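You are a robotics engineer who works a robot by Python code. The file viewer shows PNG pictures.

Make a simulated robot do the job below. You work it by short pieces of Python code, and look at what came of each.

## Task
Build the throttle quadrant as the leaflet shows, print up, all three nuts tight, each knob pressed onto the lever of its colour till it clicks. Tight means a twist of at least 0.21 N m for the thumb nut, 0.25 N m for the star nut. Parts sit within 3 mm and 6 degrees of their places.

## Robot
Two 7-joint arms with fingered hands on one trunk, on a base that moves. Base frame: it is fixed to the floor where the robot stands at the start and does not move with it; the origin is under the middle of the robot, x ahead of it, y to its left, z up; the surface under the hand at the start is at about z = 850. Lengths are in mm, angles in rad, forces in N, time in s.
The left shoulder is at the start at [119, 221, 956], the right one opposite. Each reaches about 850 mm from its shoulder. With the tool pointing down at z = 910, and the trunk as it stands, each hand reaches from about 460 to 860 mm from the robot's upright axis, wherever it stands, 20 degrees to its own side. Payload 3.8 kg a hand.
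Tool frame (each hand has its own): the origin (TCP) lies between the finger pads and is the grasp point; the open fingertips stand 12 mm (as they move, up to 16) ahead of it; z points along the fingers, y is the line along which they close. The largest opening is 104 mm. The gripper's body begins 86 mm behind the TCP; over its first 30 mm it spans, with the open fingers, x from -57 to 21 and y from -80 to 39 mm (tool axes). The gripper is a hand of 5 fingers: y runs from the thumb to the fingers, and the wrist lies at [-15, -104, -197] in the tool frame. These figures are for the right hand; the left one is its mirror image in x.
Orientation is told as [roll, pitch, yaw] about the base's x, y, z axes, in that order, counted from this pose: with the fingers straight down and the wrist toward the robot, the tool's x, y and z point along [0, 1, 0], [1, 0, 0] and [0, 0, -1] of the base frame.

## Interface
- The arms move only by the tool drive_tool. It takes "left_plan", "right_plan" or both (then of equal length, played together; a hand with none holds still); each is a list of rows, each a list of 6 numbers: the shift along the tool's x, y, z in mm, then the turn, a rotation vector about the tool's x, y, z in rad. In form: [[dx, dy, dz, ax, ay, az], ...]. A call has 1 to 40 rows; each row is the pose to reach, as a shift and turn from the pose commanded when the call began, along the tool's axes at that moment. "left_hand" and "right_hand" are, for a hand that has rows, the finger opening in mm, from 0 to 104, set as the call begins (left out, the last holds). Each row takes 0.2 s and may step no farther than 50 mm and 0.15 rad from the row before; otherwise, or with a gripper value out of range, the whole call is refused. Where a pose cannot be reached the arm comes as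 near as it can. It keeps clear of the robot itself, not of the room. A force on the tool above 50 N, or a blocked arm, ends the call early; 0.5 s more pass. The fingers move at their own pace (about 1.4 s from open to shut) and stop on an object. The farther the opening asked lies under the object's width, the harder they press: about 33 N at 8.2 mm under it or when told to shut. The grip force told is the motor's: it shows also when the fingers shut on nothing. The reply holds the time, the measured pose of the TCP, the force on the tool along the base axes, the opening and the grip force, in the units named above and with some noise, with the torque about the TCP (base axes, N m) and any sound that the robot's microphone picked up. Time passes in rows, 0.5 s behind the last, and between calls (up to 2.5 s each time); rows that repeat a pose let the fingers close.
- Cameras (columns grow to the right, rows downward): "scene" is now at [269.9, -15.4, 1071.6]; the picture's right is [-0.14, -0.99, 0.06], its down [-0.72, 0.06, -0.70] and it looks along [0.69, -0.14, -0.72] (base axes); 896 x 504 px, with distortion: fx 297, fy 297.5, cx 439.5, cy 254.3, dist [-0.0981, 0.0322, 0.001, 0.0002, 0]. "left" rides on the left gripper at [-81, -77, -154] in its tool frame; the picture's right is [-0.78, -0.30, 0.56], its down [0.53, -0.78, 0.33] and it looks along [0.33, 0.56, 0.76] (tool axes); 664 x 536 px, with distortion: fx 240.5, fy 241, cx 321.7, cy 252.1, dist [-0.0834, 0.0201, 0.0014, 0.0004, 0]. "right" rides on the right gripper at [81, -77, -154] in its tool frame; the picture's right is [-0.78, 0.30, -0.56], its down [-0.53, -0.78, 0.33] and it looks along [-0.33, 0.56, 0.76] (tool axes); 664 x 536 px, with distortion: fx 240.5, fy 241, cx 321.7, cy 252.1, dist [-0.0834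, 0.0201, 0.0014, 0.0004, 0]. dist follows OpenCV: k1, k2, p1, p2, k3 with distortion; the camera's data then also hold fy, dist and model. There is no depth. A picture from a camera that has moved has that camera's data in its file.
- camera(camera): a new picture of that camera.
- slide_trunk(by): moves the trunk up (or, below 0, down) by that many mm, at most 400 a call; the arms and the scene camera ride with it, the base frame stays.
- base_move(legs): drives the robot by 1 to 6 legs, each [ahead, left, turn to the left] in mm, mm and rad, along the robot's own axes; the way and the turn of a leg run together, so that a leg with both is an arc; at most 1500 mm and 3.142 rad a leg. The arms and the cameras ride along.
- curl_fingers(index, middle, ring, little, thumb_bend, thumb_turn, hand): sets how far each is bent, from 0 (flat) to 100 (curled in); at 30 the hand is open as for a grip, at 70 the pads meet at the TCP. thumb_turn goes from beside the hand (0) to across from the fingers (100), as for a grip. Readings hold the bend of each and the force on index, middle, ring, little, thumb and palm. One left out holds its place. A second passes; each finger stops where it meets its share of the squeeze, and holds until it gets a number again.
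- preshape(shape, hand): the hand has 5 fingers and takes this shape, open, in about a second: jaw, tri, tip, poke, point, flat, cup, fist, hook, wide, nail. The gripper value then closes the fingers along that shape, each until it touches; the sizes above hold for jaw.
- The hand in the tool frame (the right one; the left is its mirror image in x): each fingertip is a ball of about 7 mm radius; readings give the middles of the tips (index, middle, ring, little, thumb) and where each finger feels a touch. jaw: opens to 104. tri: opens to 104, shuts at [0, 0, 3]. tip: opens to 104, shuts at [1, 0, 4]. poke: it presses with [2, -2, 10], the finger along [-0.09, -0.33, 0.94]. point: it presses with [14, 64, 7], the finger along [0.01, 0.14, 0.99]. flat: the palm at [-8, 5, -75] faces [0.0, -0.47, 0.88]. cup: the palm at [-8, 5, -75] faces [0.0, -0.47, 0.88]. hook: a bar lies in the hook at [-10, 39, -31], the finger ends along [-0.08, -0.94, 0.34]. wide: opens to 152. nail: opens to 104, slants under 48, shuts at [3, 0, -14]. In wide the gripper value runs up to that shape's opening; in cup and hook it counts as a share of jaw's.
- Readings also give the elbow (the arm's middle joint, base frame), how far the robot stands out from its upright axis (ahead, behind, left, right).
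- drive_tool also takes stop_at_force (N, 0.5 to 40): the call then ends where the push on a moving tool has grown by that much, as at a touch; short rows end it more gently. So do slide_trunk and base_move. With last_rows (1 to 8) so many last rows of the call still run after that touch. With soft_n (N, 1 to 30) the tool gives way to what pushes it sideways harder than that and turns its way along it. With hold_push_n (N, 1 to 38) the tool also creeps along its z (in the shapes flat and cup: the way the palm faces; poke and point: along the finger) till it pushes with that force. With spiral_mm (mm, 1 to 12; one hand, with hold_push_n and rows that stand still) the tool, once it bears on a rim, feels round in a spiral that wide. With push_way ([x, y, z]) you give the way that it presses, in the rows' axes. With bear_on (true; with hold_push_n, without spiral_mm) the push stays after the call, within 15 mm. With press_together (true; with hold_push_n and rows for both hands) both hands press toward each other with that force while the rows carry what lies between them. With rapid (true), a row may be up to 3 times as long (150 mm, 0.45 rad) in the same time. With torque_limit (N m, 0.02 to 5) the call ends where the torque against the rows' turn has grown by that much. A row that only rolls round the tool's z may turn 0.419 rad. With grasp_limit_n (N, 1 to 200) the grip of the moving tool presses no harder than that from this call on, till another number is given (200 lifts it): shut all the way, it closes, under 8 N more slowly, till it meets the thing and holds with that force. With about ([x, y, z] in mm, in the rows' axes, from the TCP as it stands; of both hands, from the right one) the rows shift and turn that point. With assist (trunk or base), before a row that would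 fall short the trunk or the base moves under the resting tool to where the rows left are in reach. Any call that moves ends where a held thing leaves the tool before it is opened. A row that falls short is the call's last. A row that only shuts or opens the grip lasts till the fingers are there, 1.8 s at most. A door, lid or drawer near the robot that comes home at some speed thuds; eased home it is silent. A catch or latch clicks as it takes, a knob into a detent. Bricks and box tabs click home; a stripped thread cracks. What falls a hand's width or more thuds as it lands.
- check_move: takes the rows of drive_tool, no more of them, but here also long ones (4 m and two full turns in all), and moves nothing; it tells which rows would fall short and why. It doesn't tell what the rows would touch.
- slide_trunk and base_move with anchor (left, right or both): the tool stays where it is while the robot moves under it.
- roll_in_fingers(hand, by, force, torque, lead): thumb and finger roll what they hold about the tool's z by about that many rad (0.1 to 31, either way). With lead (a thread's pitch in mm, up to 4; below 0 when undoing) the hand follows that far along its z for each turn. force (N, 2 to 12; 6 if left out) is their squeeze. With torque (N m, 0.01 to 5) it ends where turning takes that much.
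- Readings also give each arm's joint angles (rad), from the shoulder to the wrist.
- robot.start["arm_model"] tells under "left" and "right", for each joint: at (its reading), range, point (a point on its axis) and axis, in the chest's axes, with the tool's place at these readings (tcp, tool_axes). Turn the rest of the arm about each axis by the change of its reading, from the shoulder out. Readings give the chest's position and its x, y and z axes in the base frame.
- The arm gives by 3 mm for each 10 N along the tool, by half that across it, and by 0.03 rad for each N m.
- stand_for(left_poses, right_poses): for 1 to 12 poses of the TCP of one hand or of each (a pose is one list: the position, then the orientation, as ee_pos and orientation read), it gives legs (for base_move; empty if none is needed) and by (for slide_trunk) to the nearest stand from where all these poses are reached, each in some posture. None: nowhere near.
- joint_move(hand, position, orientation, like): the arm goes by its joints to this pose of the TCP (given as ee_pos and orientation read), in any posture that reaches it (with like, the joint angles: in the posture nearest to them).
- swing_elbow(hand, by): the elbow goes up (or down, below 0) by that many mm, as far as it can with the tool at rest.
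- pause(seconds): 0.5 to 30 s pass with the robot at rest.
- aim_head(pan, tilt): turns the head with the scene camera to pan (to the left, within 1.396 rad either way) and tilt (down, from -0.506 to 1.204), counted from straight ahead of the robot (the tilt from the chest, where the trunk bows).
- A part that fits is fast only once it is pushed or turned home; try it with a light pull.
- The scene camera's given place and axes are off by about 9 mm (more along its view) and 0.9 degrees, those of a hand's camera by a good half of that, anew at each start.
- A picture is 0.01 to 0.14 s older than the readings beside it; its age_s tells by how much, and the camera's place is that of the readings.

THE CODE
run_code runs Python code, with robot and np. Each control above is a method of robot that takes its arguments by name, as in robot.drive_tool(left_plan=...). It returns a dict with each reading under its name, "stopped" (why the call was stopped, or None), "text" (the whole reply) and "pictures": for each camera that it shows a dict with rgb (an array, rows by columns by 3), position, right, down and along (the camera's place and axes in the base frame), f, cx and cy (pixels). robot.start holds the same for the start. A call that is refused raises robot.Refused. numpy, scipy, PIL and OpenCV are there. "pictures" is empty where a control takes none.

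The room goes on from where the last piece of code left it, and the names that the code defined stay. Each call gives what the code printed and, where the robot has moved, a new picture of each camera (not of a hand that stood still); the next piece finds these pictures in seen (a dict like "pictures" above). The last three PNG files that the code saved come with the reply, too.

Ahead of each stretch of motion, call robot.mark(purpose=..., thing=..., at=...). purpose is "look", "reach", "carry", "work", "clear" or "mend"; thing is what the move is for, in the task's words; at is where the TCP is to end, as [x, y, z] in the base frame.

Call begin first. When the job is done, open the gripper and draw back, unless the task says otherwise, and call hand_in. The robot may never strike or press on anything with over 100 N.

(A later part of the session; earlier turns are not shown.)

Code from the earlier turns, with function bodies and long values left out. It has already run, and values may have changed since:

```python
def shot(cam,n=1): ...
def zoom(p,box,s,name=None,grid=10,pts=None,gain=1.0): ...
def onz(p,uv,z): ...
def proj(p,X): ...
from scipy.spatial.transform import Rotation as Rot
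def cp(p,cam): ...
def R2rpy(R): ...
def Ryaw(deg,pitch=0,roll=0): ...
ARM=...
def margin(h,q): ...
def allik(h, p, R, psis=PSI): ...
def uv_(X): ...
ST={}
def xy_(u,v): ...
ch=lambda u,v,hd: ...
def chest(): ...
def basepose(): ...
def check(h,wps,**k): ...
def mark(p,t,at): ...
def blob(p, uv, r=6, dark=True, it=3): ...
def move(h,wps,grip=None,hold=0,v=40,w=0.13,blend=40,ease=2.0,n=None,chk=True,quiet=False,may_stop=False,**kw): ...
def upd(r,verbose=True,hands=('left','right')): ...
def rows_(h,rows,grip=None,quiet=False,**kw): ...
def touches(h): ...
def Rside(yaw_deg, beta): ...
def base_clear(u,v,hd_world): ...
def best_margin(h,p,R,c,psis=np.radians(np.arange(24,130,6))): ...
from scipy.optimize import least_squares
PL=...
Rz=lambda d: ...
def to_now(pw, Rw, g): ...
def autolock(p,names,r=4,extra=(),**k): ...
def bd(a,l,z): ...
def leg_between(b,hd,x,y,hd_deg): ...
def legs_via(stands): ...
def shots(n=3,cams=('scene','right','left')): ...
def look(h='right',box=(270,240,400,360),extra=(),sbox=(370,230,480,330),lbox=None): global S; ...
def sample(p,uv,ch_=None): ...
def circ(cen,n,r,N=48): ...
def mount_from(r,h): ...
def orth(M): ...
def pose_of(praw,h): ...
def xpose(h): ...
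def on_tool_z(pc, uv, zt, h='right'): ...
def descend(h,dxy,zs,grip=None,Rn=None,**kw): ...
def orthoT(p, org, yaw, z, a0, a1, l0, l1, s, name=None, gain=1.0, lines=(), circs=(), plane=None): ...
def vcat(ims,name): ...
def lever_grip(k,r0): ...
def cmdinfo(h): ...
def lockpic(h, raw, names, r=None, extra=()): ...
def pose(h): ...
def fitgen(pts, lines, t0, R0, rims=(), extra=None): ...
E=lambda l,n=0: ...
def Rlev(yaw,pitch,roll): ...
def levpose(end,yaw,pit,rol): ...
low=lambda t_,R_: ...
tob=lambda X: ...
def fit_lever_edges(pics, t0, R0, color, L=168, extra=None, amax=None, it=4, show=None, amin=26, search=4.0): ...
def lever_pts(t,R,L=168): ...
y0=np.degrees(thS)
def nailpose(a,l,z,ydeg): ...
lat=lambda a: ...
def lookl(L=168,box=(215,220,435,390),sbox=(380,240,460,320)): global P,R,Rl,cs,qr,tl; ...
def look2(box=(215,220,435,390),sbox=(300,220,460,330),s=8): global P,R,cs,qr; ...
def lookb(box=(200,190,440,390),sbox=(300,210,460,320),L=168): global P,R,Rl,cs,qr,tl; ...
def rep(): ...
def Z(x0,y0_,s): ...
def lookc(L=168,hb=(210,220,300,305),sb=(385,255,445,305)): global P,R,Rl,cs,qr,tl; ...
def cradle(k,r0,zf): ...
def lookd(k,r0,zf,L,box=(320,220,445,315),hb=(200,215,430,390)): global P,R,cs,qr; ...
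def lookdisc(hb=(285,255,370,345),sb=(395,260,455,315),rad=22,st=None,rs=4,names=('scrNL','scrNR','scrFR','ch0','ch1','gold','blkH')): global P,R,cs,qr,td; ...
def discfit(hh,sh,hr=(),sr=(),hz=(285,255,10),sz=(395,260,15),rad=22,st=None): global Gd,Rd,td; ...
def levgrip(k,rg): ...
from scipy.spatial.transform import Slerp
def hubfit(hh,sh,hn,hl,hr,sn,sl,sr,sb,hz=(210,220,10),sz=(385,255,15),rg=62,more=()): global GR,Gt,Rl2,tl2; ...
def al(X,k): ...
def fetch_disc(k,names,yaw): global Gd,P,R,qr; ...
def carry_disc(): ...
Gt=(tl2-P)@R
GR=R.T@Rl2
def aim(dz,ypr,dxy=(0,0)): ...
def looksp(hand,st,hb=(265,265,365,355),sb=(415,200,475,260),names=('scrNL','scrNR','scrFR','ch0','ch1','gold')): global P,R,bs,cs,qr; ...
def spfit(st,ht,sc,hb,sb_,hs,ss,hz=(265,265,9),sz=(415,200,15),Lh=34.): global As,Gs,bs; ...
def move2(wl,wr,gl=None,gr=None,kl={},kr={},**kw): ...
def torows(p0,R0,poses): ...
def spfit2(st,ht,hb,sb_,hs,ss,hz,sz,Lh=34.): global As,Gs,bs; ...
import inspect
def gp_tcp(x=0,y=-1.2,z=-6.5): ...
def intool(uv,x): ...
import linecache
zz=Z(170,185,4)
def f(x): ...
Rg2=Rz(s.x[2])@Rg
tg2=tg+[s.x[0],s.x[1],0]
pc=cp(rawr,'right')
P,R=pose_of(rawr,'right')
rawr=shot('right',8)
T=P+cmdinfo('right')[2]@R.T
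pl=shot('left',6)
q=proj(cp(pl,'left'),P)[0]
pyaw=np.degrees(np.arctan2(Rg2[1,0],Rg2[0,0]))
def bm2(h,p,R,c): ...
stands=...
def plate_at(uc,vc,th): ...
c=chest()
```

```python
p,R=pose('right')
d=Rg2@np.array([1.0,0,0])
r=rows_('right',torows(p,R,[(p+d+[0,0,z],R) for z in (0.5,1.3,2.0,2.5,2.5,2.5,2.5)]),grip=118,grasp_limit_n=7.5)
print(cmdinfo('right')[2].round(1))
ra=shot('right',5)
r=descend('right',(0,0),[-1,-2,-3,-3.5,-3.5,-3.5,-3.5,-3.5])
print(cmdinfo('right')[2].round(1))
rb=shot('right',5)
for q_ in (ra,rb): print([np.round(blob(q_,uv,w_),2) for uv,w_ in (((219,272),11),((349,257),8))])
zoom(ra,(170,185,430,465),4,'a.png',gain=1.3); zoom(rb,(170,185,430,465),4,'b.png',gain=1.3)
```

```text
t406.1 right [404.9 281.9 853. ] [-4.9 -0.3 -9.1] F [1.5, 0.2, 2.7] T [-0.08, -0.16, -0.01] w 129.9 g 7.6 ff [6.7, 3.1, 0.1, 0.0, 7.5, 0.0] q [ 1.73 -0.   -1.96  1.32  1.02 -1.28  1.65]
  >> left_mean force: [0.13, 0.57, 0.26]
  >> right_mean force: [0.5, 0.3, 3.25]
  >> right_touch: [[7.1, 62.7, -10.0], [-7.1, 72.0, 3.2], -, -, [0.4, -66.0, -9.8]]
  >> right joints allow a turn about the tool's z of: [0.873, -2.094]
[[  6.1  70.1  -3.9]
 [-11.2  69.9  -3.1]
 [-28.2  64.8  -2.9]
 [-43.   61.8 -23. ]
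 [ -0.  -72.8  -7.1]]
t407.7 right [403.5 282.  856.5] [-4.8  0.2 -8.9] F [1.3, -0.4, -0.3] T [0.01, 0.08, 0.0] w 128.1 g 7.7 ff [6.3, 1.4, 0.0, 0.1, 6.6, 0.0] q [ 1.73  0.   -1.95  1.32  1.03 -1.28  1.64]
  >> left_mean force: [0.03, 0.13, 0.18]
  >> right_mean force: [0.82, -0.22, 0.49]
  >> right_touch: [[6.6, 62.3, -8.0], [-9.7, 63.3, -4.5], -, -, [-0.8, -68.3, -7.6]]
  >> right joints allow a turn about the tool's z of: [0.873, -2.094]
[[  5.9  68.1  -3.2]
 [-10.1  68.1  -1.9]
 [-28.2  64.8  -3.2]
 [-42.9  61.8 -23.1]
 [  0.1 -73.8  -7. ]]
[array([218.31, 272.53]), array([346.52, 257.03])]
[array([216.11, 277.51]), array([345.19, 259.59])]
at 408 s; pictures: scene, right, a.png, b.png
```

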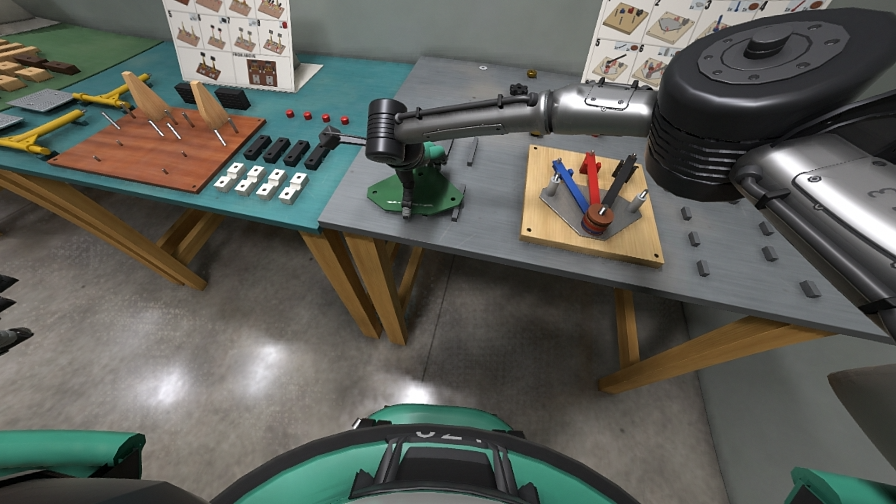

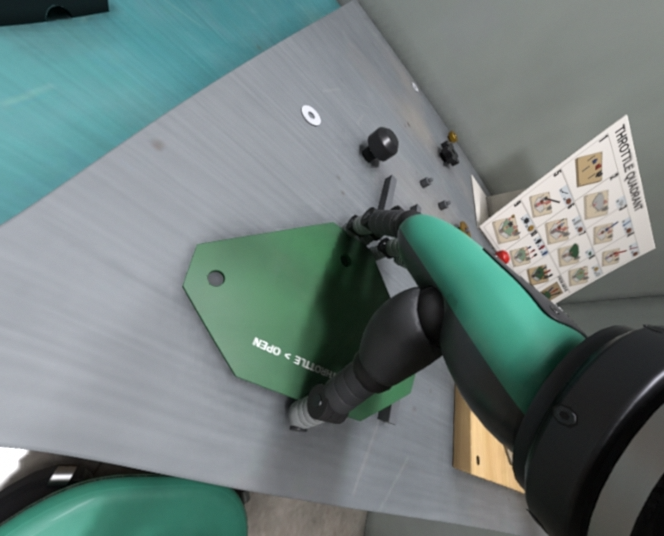

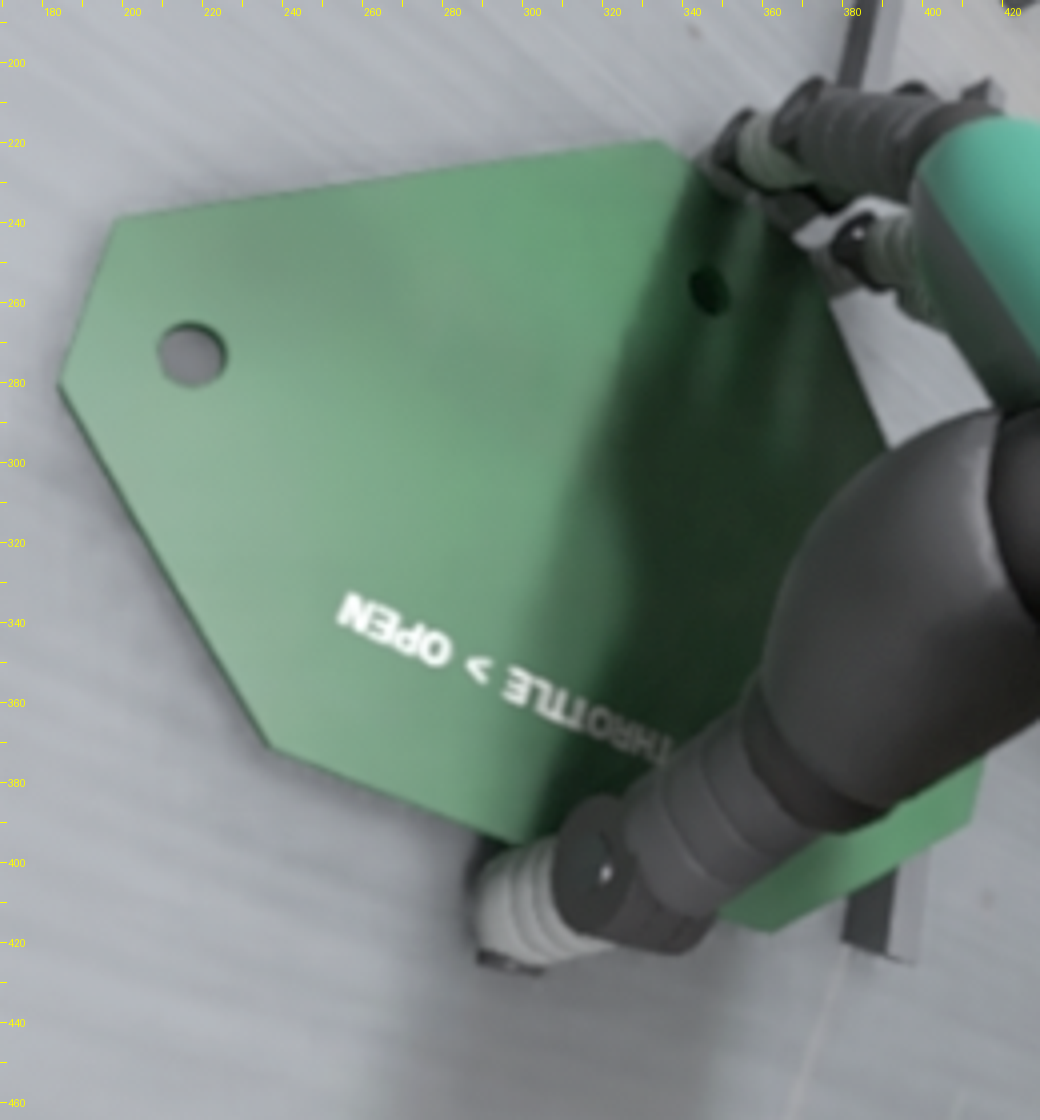

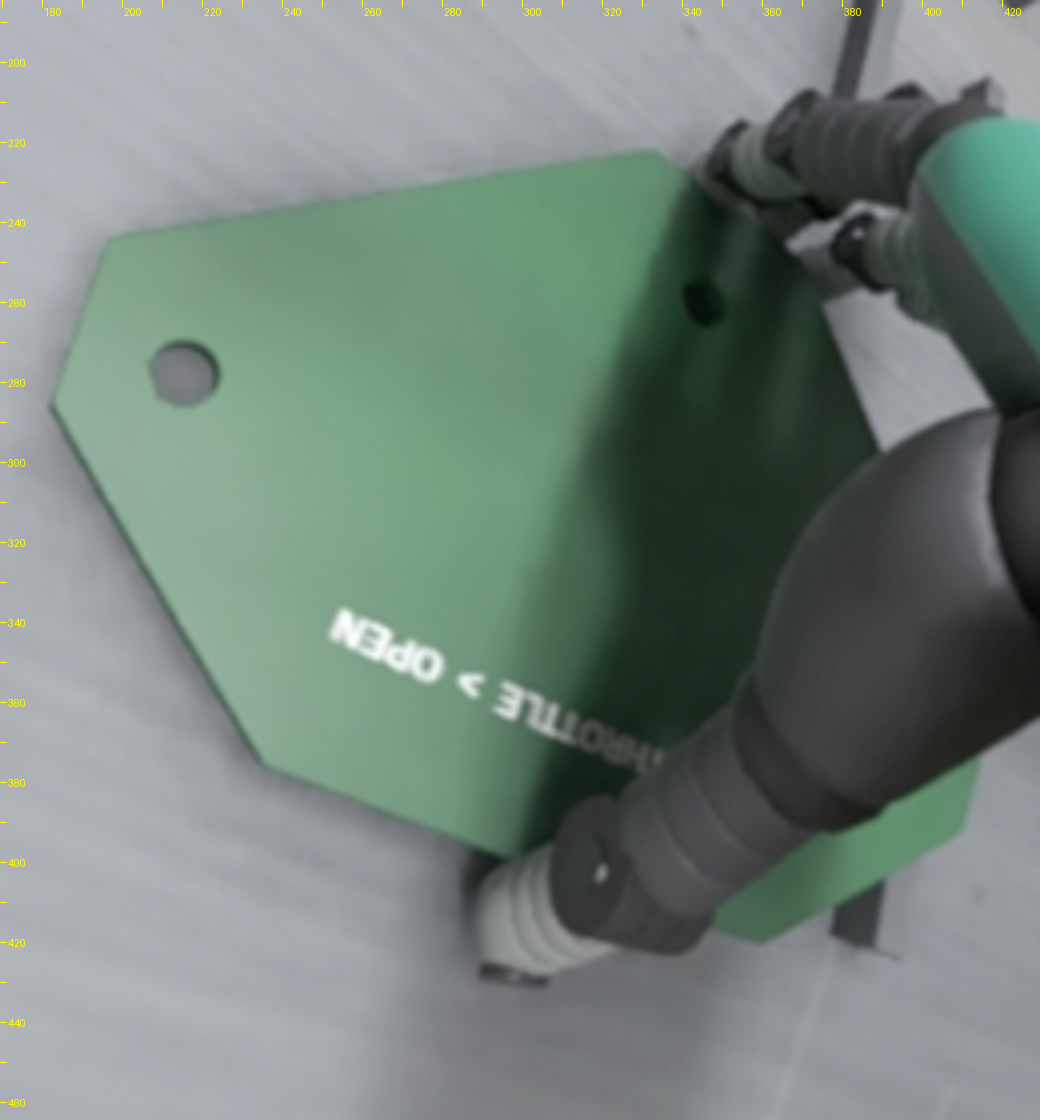

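```python
p,R=pose('right'); R0s=R.copy(); u0=uv_(p); print(u0,R.round(3))
Rflat=Ryaw(-9)@Rot.from_rotvec([np.radians(-0.5),0,0]).as_matrix()@Rot.from_rotvec([0,np.radians(-3),0]).as_matrix()
if Rflat[2,0]>0: Rflat=Ryaw(-9)@Rot.from_rotvec([np.radians(-0.5),0,0]).as_matrix()@Rot.from_rotvec([0,np.radians(3),0]).as_matrix()
print(Rflat.round(3))
W=[(310,385,25),(285,405,65),(272,412,105),(263,412,150)]
wps=[(np.r_[xy_(a,b),p[2]-2.5],Rz(t)@Rflat) for a,b,t in W]
check('right',wps,v=12,w=0.12,blend=10)
mark('mend','green plate',wps[-1][0])
r=move('right',wps[:2],v=12,w=0.12,blend=10,hold_push_n=4,grasp_limit_n=4.5,may_stop=True)
print(cmdinfo('right')[2].round(1)); print(touches('right'))
```

```text
[350.72 345.96] [[ 0.15  0.99 -0.01]
 [ 0.98 -0.15 -0.09]
 [-0.09 -0.   -1.  ]]
[[ 0.16  0.99  0.  ]
 [ 0.99 -0.16 -0.05]
 [-0.05  0.01 -1.  ]]
25 rows: every row is in reach
right fingertips at the last pose, as now bent (base frame): [[271.0, 401.0, 856.0], [281.0, 413.0, 856.0], [295.0, 425.0, 857.0], [306.0, 434.0, 878.0], [385.0, 316.0, 859.0]]
t410.8 right [348.8 352.2 854.3] [-3.2 -0.7 55.7] F [0.4, -2.1, 9.5] T [-0.15, 0.06, -0.04] w 124.1 g 4.7 ff [2.6, 2.1, 0.1, 0.1, 7.2, 0.0] q [ 1.72  0.15 -1.93  1.49  1.2  -0.65  0.6 ]
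  >> right_touch: [[6.9, 62.2, 2.0], [-7.5, 71.5, 7.0], -, -, [-0.1, -68.7, -0.7]]
  >> right joints allow a turn about the tool's z of: [1.745, -1.222]
[[  5.8  66.   -2. ]
 [-12.   67.9  -1. ]
 [-27.9  65.1  -2.8]
 [-43.1  59.  -19.8]
 [ -1.  -70.1  -5.3]]
[array([377.3, 406.9, 848.8]), array([394.7, 406.4, 844.6]), None, None, array([309.8, 294.5, 850.8])]
at 411 s; pictures: scene, right
```

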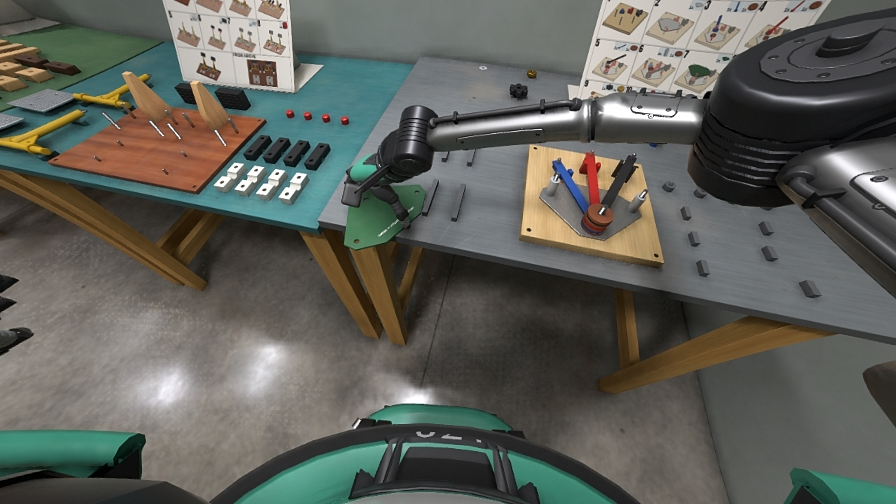

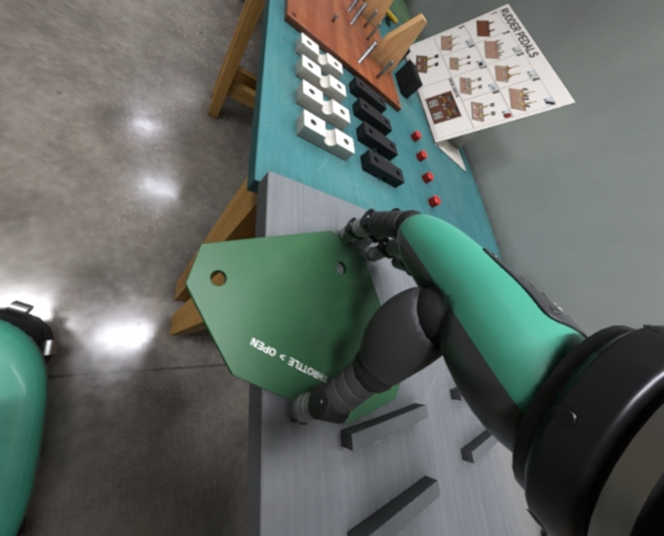

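```python
def flatpose(pic,uvc,uvr):
    a=onz(pic,uvc,854); b=onz(pic,uvr,854); yw=np.degrees(np.arctan2(*(b-a)[1::-1]))-np.degrees(np.arctan2(-79,62)); return a,yw,np.linalg.norm(b-a)
rawr=shot('right',4); pc=cp(rawr,'right')
t_,yw,dd=flatpose(pc,(341,268),(218.3,277.7)); print(t_,yw%360,dd)
p,R=pose('right'); cg=t_+Rz(yw)@[38.85,0,0]; print('centre',uv_(cg),'tcp',uv_(p),p,'rel yaw',(yw-np.degrees(R2rpy(R))[2])%360)
wps=[(np.r_[xy_(a,b),p[2]+0.7],Rz(t)@Rflat) for a,b,t in [(274,412,105),(264,412,150)]]
r=move('right',wps,v=12,w=0.12,blend=10,hold_push_n=4,may_stop=True)
print(cmdinfo('right')[2].round(1)); print(touches('right'))
```

```text
[371.88 378.67 854.  ] 233.85203271366208 99.89582924021363
centre [286.5  400.39] tcp [285.02 404.38] [348.16 351.49 850.63] rel yaw 177.83131105023583
t412.9 right [339.1 360.6 858.4] [-3.  -0.1 92. ] F [-0.3, 0.3, 1.1] T [-0.05, 0.0, 0.02] w 117.1 g 0.1 ff [0.0, 0.0, 0.1, 0.0, 1.1, 0.1] q [ 1.54  0.13 -1.69  1.25  1.8  -0.81 -0.65]
  >> right_touch: [-, -, -, -, [0.4, -67.7, 4.8]]
  >> right joints allow a turn about the tool's z of: [0.349, -0.873]
  >> stopped in row 8 (right hand): the held thing left the tool; the commanded pose is now the measured one
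[[  5.9  65.8  -1.1]
 [-11.1  67.1  -0.1]
 [-27.9  66.8  -4.1]
 [-42.9  63.1 -23.9]
 [ -1.1 -67.2  -2.1]]
[None, None, None, None, array([341.7, 292.5, 853.3])]
at 413 s; pictures: scene, right
```

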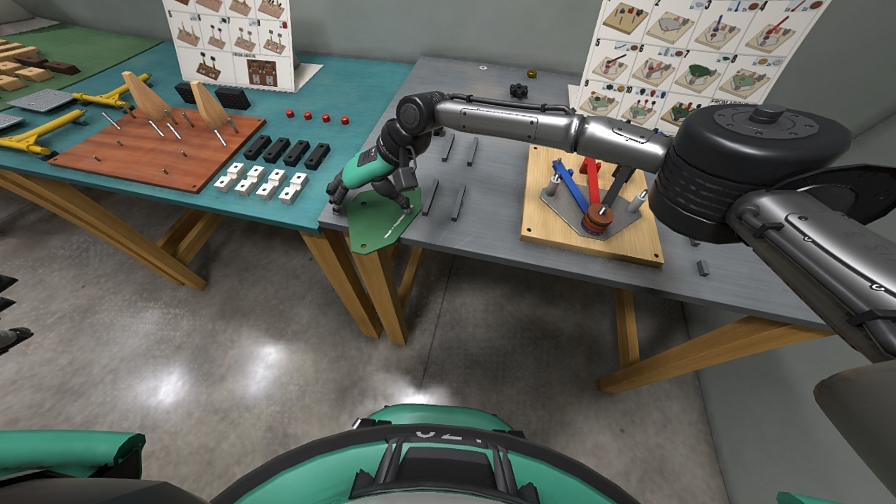

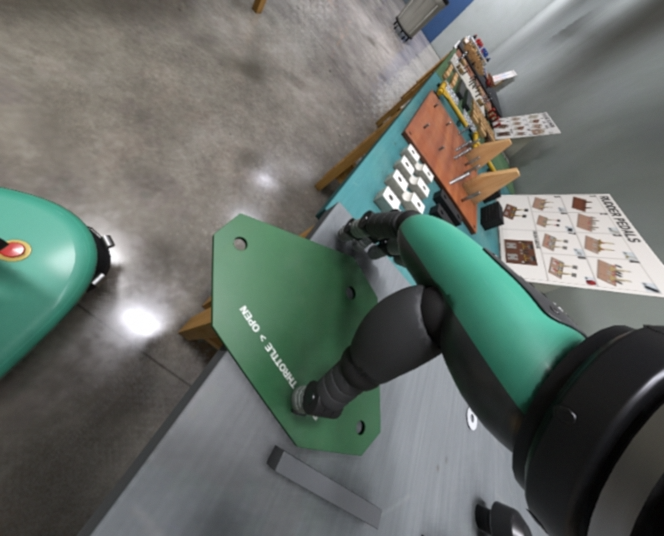

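```python
rawr=shot('right',5); pc=cp(rawr,'right'); raws=shot('scene',6); cs=autolock(cp(raws,'scene'),['scrNL','scrNR','scrFL','w1'],3)
t_,yw,dd=flatpose(pc,blob(pc,(350,292.5),8),(240.3,243.7)); print(t_,yw%360,dd)
def show_flat(t_,yw):
    Rp=Rz(yw); print({k:tuple(np.round(uv_(t_+Rp@np.r_[PL[k],0])).astype(int).tolist()) for k in PL},'CoM',np.round(uv_(t_+Rp@[46,0,0])))
    Q=np.array([t_+Rp@np.r_[PL[k],0] for k in PL]+[np.r_[xy_(240,v),850] for v in range(280,512,10)])
    zoom(pc,(190,190,410,480),4,'a.png',pts=proj(pc,Q),gain=1.2); zoom(cs,(315,170,445,265),8,'b.png',pts=proj(cs,Q),gain=1.3)
show_flat(t_,yw)
print(ST['right_elbow'],ARM['right']['rng'])
```

```text
relock [-0.7 -0.1  0.4] [-0.13  0.11  0.22] res 0.66
[363.43 386.75 854.  ] 244.96026638239715 102.89429722326818
{'hc': (294, 442), 'hl': (354, 361), 'hr': (202, 403), 'c1': (322, 461), 'c2': (375, 368), 'c3': (363, 347), 'c4': (310, 330), 'c5': (223, 354), 'c6': (186, 395), 'c7': (187, 420), 'c8': (280, 473)} CoM [282. 397.]
[184.9, -23.7, 1117.1] [[-1.15  2.97]
 [-0.4   2.57]
 [-2.57  2.57]
 [ 0.03  2.51]
 [-2.86  2.86]
 [-2.01  2.01]
 [-3.    3.  ]]
at 413 s; pictures: a.png, b.png
```

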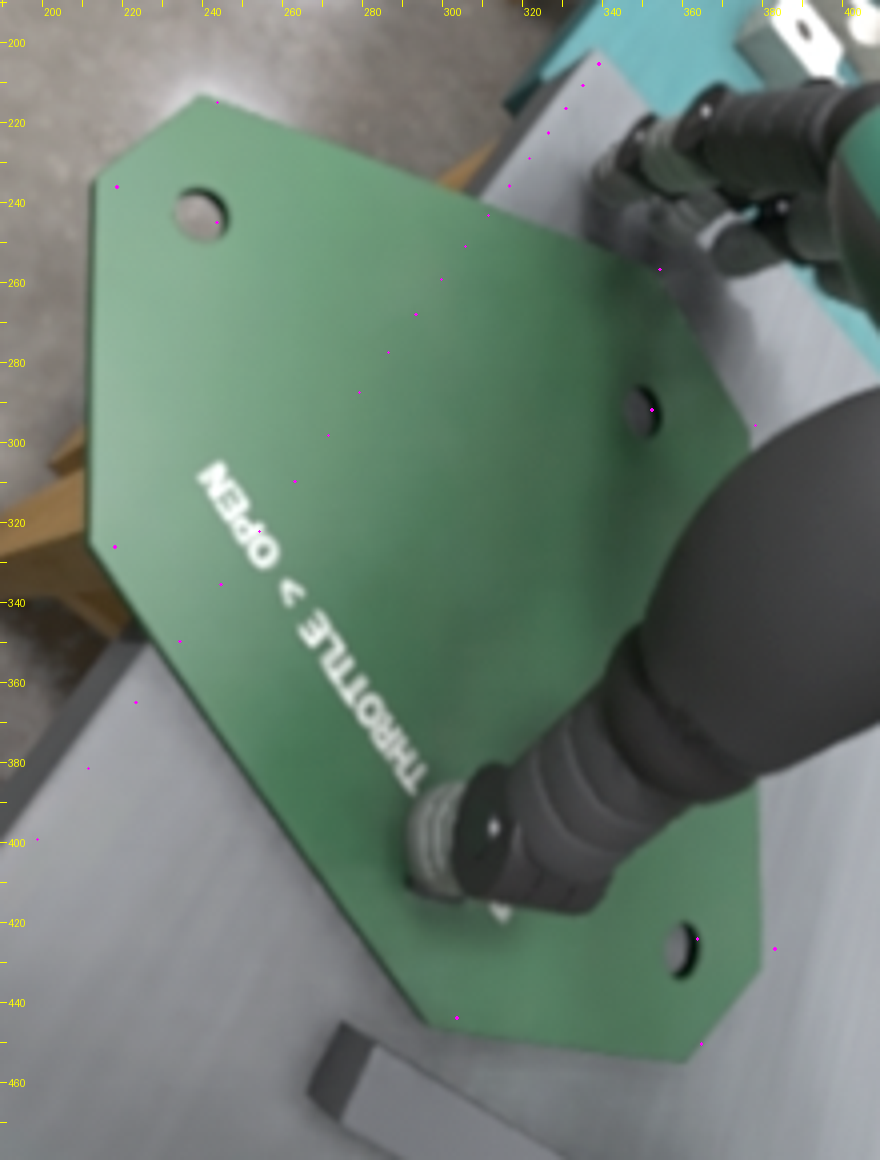

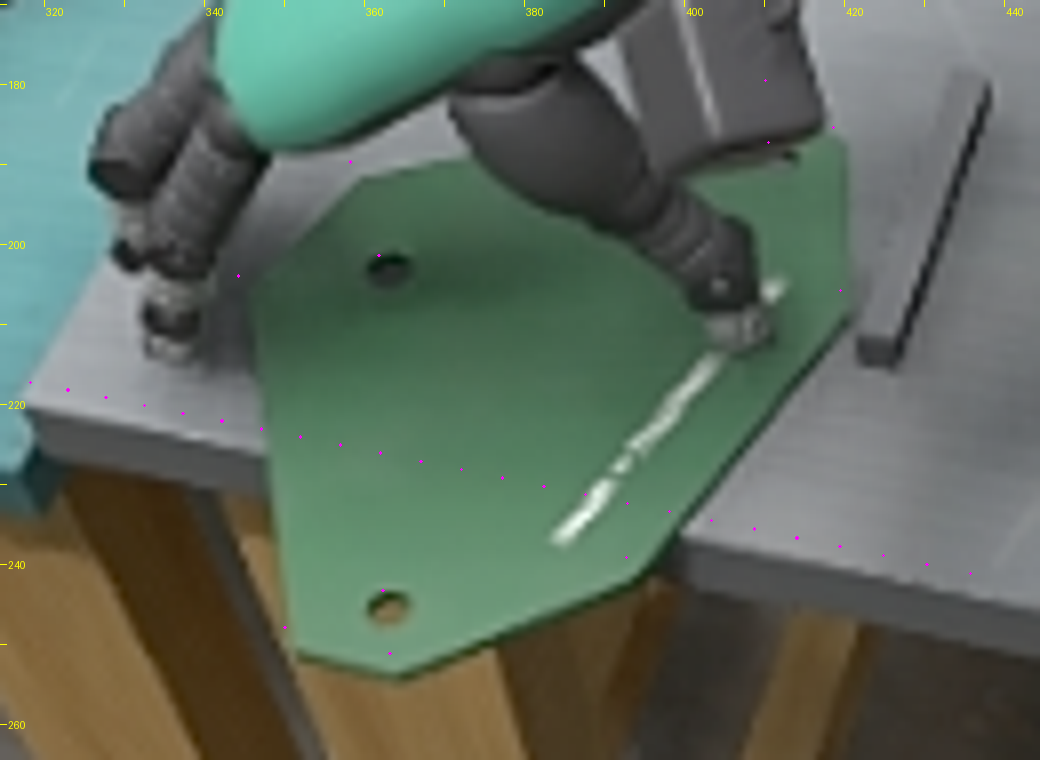

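```python
cs=autolock(cp(raws,'scene'),['scrNL','scrNR','scrFL'],3)
zs=Z(315,170,8); pk={'hc':(390,270),'hr':(388,606),'c7':(296,652),'c6':(398,675),'c5':(634,577),'c4':(853,312),'c3':(847,143),'c1':(362,179),'c8':(253,277)}
f=lambda x:np.concatenate([proj(cs,np.r_[x[:2],854]+Rz(x[2])@np.r_[PL[k],0])[0]-zs(*v) for k,v in pk.items()])
s=least_squares(f,np.r_[t_[:2],yw]); print(s.x,np.abs(s.fun).max()); tF=np.r_[s.x[:2],854]; ywF=s.x[2]; RF=Rz(ywF)
print('edge',uv_(onz(cs,zs(35,411),850)),uv_(onz(cs,zs(255,453),850)),uv_(onz(cs,zs(690,538),850)),'under edge z',[ (proj(cs,np.r_[xy_(236,340),z])[0]-[315,170]+.5)*8 for z in (850,820)])
print({k:tuple(np.round(uv_(tF+RF@np.r_[PL[k],0])).astype(int).tolist()) for k in PL})
pt=(37,-61); X=tF+RF@np.r_[pt,-2]; print(uv_(X))
cG=chest()
for zd in (30,45,60,75):
    print('zd',zd,'left pick G',bm2('left',X,Rside(ywF+zd,15),cG),bm2('left',X+[0,0,90],Rside(ywF+zd,-3),cG))
    for h in ('left','right'):
        out=[]
        for u in (-250,-150,-50,50):
            for v in (180,80,-20,-120,-220,-320):
                for hd in (-48,-25,0,25,50):
                    if base_clear(u,v,hd)<40: continue
                    m=bm2(h,bd(*pt,925),Rside(y0+zd,-3),ch(u,v,hd))
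                    if m>0.3: out.append((round(np.hypot(u+60,v-180)+3*abs(hd+20)),u,v,hd,m))
        print('   ',h,sorted(out)[:7])
```

```text
relock [ 0.2 -0.1 -0.3] [-0.02  0.03 -0.  ] res 0.1
[ 361.4   382.24 -115.97] 1.5612886178744816
edge [235.1  505.06] [235.57 448.63] [236.08 343.2 ] under edge z [array([703.53, 541.03]), array([715.65, 617.46])]
{'hc': (293, 437), 'hl': (351, 355), 'hr': (200, 400), 'c1': (321, 456), 'c2': (373, 362), 'c3': (360, 341), 'c4': (307, 325), 'c5': (220, 350), 'c6': (184, 392), 'c7': (186, 417), 'c8': (279, 468)}
[224.01 418.66]
zd 30 left pick G 0.64 0.6
    left [(234, -150, -20, -25, 0.31), (274, -250, 180, -48, 0.37), (291, -250, -20, -25, 0.41), (370, -250, -120, -25, 0.39), (373, -150, -120, 0, 0.37), (415, -250, -120, 0, 0.4), (458, -250, -220, -25, 0.44)]
    right [(94, -50, 180, -48, 0.49), (105, -150, 180, -25, 0.51), (150, -150, 80, -25, 0.47), (174, -150, 180, -48, 0.32), (184, -50, 80, -48, 0.42), (205, -250, 180, -25, 0.33), (219, -150, 80, -48, 0.64)]
zd 45 left pick G 0.47 0.43
    left [(291, -250, -20, -25, 0.35), (370, -250, -120, -25, 0.32), (458, -250, -220, -25, 0.34), (460, -50, -220, 0, 0.31), (470, -150, -220, 0, 0.38), (503, -250, -220, 0, 0.45), (550, -250, -320, -25, 0.41)]
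    right [(25, -50, 180, -25, 0.32), (94, -50, 180, -48, 0.65), (105, -150, 180, -25, 0.61), (150, -150, 80, -25, 0.37), (150, -150, 180, 0, 0.36), (174, -150, 180, -48, 0.75), (184, -50, 80, -48, 0.36)]
zd 60 left pick G 0.13 0.24
    left [(470, -150, -220, 0, 0.33), (550, -250, -320, -25, 0.33), (568, -150, -320, 0, 0.33), (595, -250, -320, 0, 0.46)]
    right [(25, -50, 180, -25, 0.51), (94, -50, 180, -48, 0.88), (105, -150, 180, -25, 0.89), (115, -50, 80, -25, 0.38), (150, -150, 80, -25, 0.72), (150, -150, 180, 0, 0.43), (174, -150, 180, -48, 0.7)]
zd 75 left pick G 0.21 0.08
    left [(595, -250, -320, 0, 0.32)]
    right [(25, -50, 180, -25, 0.72), (70, -50, 180, 0, 0.41), (94, -50, 180, -48, 0.78), (105, -150, 180, -25, 0.79), (115, -50, 80, -25, 0.57), (150, -150, 80, -25, 0.96), (174, -150, 180, -48, 0.45)]
at 413 s; pictures: none, as the robot has not moved
```

```python
for zd in (45,60,75):
    out=[]
    for u in (-300,-220,-140,-60):
        for v in (180,260,340,420,500,580):
            for hd in (-60,-40,-20,0,20):
                if base_clear(u,v,hd)<40: continue
                c=ch(u,v,hd); m=min(bm2('right',X,Rside(ywF+zd,15),c),bm2('right',X+[0,0,80],Rside(ywF+zd,-3),c))
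                if m>0.22: out.append((round(np.hypot(u+180,v-180)+np.hypot(u-20,v-180)+2*abs(hd)+2*abs(hd+48)),u,v,hd,m))
    print(zd,sorted(out)[:8])
    print('   place',{s:bm2('right',bd(*pt,925),Rside(y0+zd,-3),ch(*s)) for s in [(61,175,-48),(20,180,-48),(-20,180,-48),(0,220,-48),(30,220,-40),(-50,220,-40),(61,240,-48)]})
```

```text
45 [(697, -60, 420, 20, 0.29), (708, -140, 420, 20, 0.24), (776, -140, 500, 0, 0.26), (818, -220, 500, 0, 0.26), (890, -300, 500, 0, 0.24), (929, -140, 580, -20, 0.27), (964, -220, 580, -20, 0.28), (1026, -300, 580, -20, 0.29)]
   place {(61, 175, -48): 0.28, (20, 180, -48): 0.42, (-20, 180, -48): 0.55, (0, 220, -48): 0.56, (30, 220, -40): 0.35, (-50, 220, -40): 0.6, (61, 240, -48): 0.42}
60 [(629, -220, 340, 20, 0.24), (650, -300, 260, 20, 0.23), (679, -220, 420, 0, 0.24), (697, -60, 420, 20, 0.23), (708, -140, 420, 20, 0.26), (734, -300, 340, 20, 0.23), (764, -300, 420, 0, 0.29), (776, -140, 500, 0, 0.28)]
   place {(61, 175, -48): 0.47, (20, 180, -48): 0.61, (-20, 180, -48): 0.76, (0, 220, -48): 0.77, (30, 220, -40): 0.55, (-50, 220, -40): 0.82, (61, 240, -48): 0.62}
75 [(518, -220, 260, 20, 0.24), (567, -140, 340, 20, 0.25), (629, -220, 340, 20, 0.26), (650, -300, 260, 20, 0.3), (654, -300, 340, 0, 0.26), (679, -220, 420, 0, 0.3), (708, -140, 420, 20, 0.26), (734, -300, 340, 20, 0.27)]
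   place {(61, 175, -48): 0.68, (20, 180, -48): 0.82, (-20, 180, -48): 0.8, (0, 220, -48): 0.73, (30, 220, -40): 0.76, (-50, 220, -40): 0.76, (61, 240, -48): 0.7}
at 413 s; pictures: none, as the robot has not moved
```

```python
pl=cp(shot('left',3),'left')
for uv in [(628,170),(482,45),(385,385),(370,355),(437,75)]: print(uv,np.round(uv_(onz(pl,uv,0)),0))
zd=58
for st in [(-220,420,0),(-240,440,0),(-220,460,0),(-260,420,5),(-200,420,10),(-180,440,10),(-200,500,-5),(-240,380,10)]:
    c=ch(*st); a=best_margin('right',X,Rside(ywF+zd,15),c); b=best_margin('right',X+[0,0,90],Rside(ywF+zd,-3),c); pr_=best_margin('right',X-Rside(ywF+zd,0)[:,2]*55,Rside(ywF+zd,15),c)
    print(st,round(a[0],2),round(b[0],2),round(pr_[0],2),a[1].round(2) if a[1] is not None else None, legs_via([st])[1])
print(ST['right_joint angles'])
```

```text
(628, 170) [-961.  674.]
(482, 45) [-1472.  -278.]
(385, 385) [283. 609.]
(370, 355) [253. 471.]
(437, 75) [-1224.  -400.]
(-220, 420, 0) 0.4 0.24 0.3 [ 1.79  0.05 -2.12  1.67  1.3  -1.61 -0.46] [232, 228, 223, 221, 221, 220, 221, 223]
(-240, 440, 0) 0.42 0.29 0.38 [ 1.8   0.12 -2.13  1.69  1.26 -1.59 -0.5 ] [234, 231, 228, 229, 230, 233, 236, 241]
(-220, 460, 0) 0.41 0.28 0.38 [ 1.82  0.17 -2.15  1.81  1.25 -1.6  -0.44] [231, 224, 219, 218, 216, 216, 217, 220]
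(-260, 420, 5) 0.42 0.28 0.38 [ 1.8   0.16 -2.14  1.64  1.28 -1.58 -0.51] [237, 236, 236, 239, 243, 247, 252, 259]
(-200, 420, 10) 0.38 0.25 0.38 [ 1.83  0.22 -2.17  1.87  1.33 -1.63 -0.28] [229, 220, 214, 208, 204, 199, 197, 195]
(-180, 440, 10) 0.38 0.26 0.37 [ 1.85  0.25 -2.19  1.98  1.32 -1.63 -0.21] [226, 214, 204, 196, 188, 181, 176, 172]
(-200, 500, -5) 0.4 0.3 0.38 [ 1.84  0.18 -2.16  1.91  1.2  -1.59 -0.43] [228, 218, 211, 207, 203, 202, 202, 204]
(-240, 380, 10) 0.39 0.25 0.35 [ 1.8   0.14 -2.13  1.63  1.34 -1.62 -0.43] [236, 234, 233, 234, 234, 236, 238, 242]
[1.545, 0.129, -1.688, 1.25, 1.801, -0.812, -0.646]
at 413 s; pictures: none, as the robot has not moved
```

```python
print(Gt,GR.round(3)); n=GR[:,2]; print('normal in tool',n.round(3),'droop deg',np.degrees(np.arctan2(n[2],-n[1])),'roll',np.degrees(np.arctan2(n[0],-n[1])))
print('TCP in plate frame',((-Gt)@GR).round(1),'CoM in tool',(Gt+GR@[46,0,-2]).round(1))
print({k:ST[k] for k in ('left_fingertips',)})
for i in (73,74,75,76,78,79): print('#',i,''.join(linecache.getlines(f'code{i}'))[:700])
```

```text
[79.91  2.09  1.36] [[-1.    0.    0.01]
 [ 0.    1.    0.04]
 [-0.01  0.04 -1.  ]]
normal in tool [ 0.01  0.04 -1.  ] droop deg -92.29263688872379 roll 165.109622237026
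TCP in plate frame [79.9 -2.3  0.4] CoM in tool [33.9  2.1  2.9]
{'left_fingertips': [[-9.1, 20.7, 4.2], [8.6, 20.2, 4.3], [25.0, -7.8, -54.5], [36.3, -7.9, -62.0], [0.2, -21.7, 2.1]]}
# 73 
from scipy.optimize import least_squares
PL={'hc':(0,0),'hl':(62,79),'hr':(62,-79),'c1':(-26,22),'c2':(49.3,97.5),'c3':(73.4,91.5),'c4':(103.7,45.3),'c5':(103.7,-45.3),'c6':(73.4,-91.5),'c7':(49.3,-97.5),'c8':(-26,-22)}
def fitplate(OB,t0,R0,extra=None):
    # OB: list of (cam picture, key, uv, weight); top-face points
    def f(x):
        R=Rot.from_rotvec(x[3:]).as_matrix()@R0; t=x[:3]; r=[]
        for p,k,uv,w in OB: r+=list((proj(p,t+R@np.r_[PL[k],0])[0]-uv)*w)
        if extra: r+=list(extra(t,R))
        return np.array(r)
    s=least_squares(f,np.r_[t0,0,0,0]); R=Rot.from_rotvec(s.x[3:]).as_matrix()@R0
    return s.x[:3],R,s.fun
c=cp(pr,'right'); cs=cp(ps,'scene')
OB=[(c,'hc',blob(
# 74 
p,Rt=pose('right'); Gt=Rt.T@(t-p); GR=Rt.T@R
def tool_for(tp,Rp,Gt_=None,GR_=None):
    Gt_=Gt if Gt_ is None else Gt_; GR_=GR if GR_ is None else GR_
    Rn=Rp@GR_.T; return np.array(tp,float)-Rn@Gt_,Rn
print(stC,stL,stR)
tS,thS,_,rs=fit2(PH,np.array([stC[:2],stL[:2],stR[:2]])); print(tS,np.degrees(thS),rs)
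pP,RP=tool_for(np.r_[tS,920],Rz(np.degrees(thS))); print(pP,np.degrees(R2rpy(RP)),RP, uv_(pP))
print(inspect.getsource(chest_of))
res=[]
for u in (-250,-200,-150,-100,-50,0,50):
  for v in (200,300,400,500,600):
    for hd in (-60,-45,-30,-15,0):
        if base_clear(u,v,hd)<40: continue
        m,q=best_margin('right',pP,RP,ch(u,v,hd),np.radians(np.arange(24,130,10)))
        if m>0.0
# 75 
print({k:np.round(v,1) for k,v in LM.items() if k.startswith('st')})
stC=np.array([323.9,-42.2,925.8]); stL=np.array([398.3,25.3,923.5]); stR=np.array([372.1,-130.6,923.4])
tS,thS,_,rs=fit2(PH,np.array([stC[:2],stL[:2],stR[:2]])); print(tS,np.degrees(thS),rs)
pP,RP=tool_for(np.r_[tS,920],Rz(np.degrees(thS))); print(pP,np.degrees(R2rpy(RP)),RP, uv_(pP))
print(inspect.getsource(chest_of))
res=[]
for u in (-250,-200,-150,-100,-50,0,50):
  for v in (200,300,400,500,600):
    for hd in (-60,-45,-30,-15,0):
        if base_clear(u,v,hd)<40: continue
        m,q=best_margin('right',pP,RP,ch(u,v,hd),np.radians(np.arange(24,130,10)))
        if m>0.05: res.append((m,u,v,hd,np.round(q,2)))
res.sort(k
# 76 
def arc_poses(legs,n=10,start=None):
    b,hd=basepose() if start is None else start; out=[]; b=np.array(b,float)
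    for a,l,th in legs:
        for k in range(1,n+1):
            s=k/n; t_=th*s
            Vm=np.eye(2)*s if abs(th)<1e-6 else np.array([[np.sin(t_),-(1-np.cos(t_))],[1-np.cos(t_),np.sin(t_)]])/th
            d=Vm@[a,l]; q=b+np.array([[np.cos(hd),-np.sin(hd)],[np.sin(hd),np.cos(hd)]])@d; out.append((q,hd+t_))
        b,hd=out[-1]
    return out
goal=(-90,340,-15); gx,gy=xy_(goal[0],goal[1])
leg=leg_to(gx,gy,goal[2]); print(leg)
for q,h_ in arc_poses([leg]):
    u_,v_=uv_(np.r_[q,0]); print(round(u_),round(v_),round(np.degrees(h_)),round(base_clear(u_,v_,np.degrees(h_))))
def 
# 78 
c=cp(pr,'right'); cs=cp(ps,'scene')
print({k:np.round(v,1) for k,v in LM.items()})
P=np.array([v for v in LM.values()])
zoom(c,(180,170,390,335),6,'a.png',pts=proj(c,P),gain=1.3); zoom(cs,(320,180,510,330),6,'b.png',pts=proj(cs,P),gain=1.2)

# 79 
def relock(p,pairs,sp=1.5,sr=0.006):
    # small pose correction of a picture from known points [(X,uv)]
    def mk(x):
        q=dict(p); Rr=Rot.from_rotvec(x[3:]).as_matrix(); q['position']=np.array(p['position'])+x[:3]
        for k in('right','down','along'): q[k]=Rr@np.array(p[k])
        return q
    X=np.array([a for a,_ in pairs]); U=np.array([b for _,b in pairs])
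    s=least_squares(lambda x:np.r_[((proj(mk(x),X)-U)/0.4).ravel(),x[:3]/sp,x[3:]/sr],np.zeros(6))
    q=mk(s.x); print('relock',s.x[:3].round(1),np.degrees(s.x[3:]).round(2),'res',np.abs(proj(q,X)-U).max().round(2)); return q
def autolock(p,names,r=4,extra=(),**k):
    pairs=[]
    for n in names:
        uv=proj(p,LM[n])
at 413 s; pictures: none, as the robot has not moved
```

```python
zd=75; pt=(38,-62); X=tF+RF@np.r_[pt,-2]; Rpin=Rside(ywF+zd,7); fd=Rside(ywF+zd,0)[:,2]
Pst=(-215,430,3); gx,gy=xy_(*Pst[:2]); c=ch(*Pst)
print([bm2('right',q_,Rpin,c) for q_ in (X,X-55*fd,X-55*fd+[0,0,80],X+[0,0,90])], bm2('right',X+[0,0,90],Rside(ywF+zd,-8),c))
pc_,Rc_=to_now(X-45*fd+[0,0,85],Rside(ywF+zd,15),(gx,gy,Pst[2])); print(pc_,uv_(pc_))
p,R=pose('right')
r_=check('right',[(p+[0,0,60],R),((p+pc_)/2+[25,0,70],Slerp([0,1],Rot.from_matrix([R,Rc_]))([.5])[0].as_matrix()),(pc_,Rc_)])
```

```text
[0.33, 0.33, 0.36, 0.39] 0.26
[245.44 130.11 937.  ] [220.45 169.03]
15 rows: every row is in reach
right fingertips at the last pose, as now bent (base frame): [[228.0, 138.0, 874.0], [241.0, 150.0, 872.0], [250.0, 165.0, 873.0], [247.0, 189.0, 882.0], [257.0, 120.0, 1002.0]]
at 413 s; pictures: scene
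```

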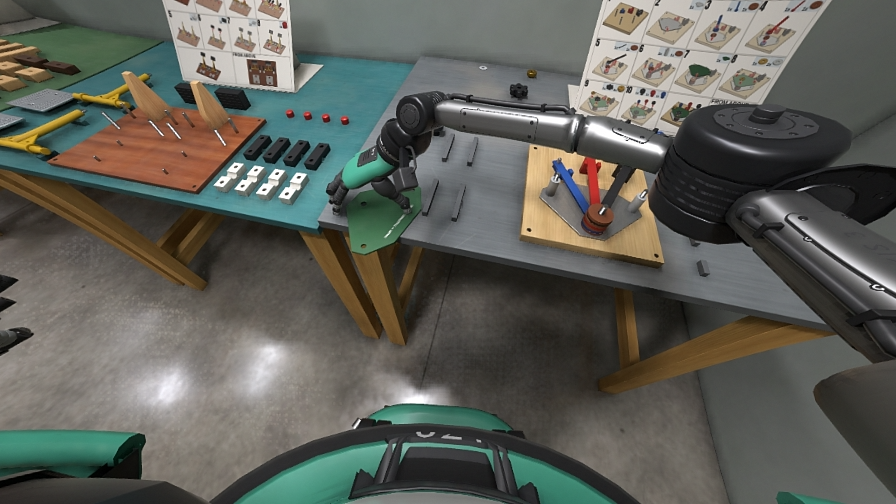

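```python
pc_[2]=950
mark('mend','green plate',X)
r=move('right',[(p+[0,0,55],R),((p+pc_)/2+[25,0,75],Slerp([0,1],Rot.from_matrix([R,Rc_]))([.5])[0].as_matrix()),(pc_,Rc_)],blend=30)
r=upd(robot.preshape(shape='tri',hand='right'),False)
L,cl=legs_via([Pst]); print(L,cl)
r=robot.base_move(legs=L); upd(r); print(basepose())
```

```text
t416.5 right [243.7 130.6 949.9] [  0.2  75.  136.1] F [0.6, 0.0, 0.4] T [-0.01, 0.02, -0.02] w 117.4 g 0.0 ff [0.1, 0.0, 0.0, 0.1, 0.0, 0.1] q [ 2.09  0.13 -2.05  2.07  1.4  -1.6  -0.5 ]
  >> right joints allow a turn about the tool's z of: [1.571, -1.396]
[[11.802181441071555, 251.9363216672327, 0.057259838344061495]] [231, 225, 219, 217, 215, 214, 213, 215]
t420.2 left [ 16.6 936.8 989. ] [  -0.1    0.  -113.8] F [0.0, 0.0, 0.2] T [-0.03, 0.0, 0.01] w 25.1 g 0.1 ff [0.0, 0.1, 0.0, 0.0, 0.0, 0.0] q [ 1.52  2.1  -1.4   1.99  2.22 -1.89 -2.07]
t420.2 right [253.4 405.7 949.9] [  0.1  75.  139.2] F [-0.5, 0.0, -0.6] T [-0.03, 0.01, -0.02] w 102.6 g 0.2 ff [0.0, 0.0, 0.0, 0.1, 0.1, 0.0] q [ 2.09  0.13 -2.05  2.07  1.4  -1.6  -0.5 ]
(array([-143.7,  459.6]), np.float64(0.05332412534868264))
at 420 s; pictures: scene, right, left
```

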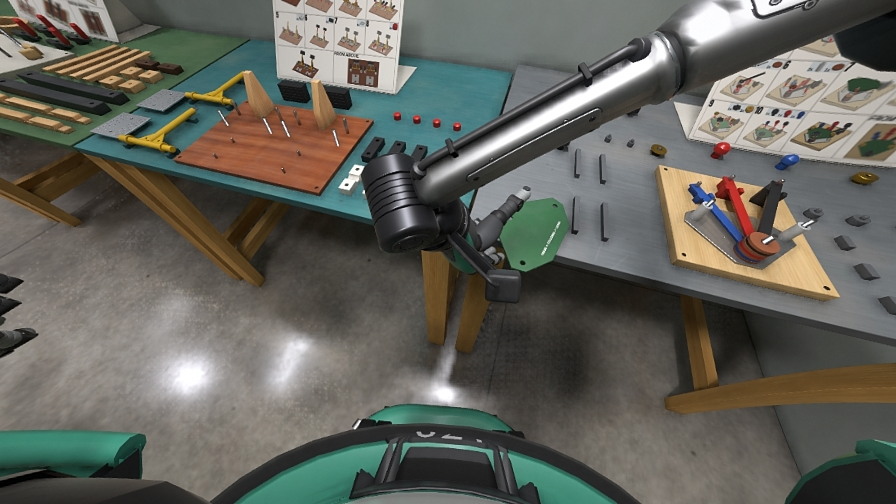

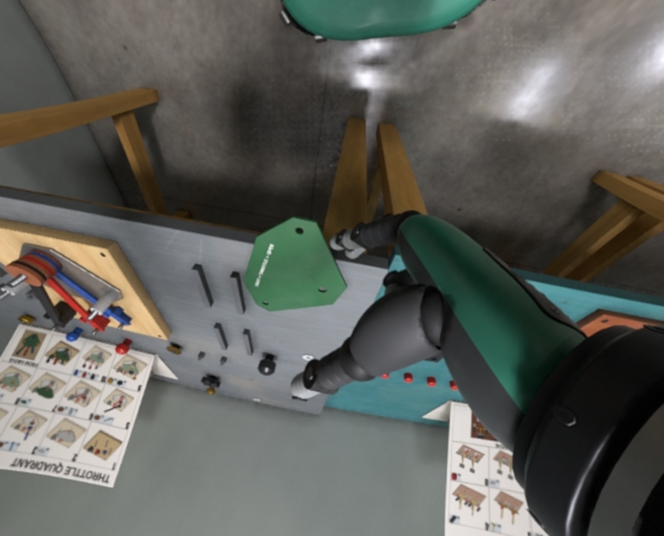

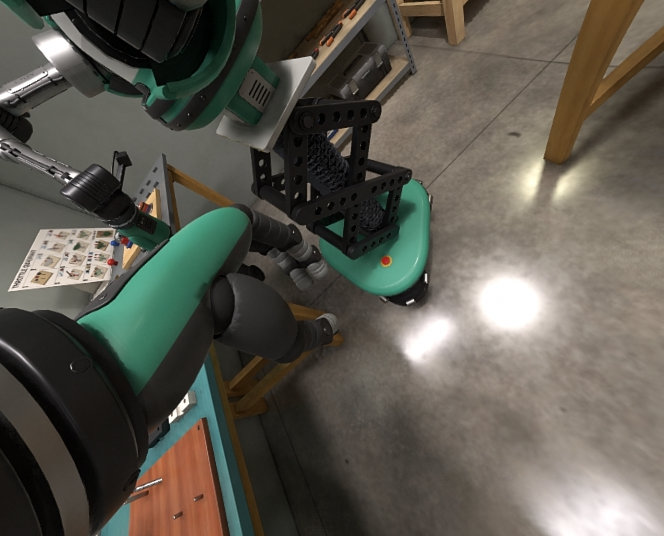

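```python
rawr=shot('right',5); pc=cp(rawr,'right'); raws=shot('scene',6); cs=autolock(cp(raws,'scene'),['scrNL','scrNR','scrFL'],3)
for nm,pic in (('hand',pc),('scene',cs)):
    for k in ('hc','hr','hl'):
        uv=proj(pic,tF+RF@np.r_[PL[k],0])[0]; print(nm,k,uv.round(1))
Q=np.array([tF+RF@np.r_[PL[k],0] for k in PL]+[np.r_[xy_(236,v),850] for v in range(280,512,10)])
zoom(pc,(230,205,370,325),7,'a.png',pts=proj(pc,Q),gain=1.2); zoom(cs,(470,180,590,290),8,'b.png',pts=proj(cs,Q),gain=1.3)
```

```text
relock [-0.1 -0.2 -0. ] [ 0.05 -0.01 -0.02] res 0.1
hand hc [321.3 291.4]
hand hr [298.3 232.6]
hand hl [264.2 304.5]
scene hc [510.1 217.3]
scene hr [522.9 262.4]
scene hl [555.4 205.5]
at 420 s; pictures: a.png, b.png
```

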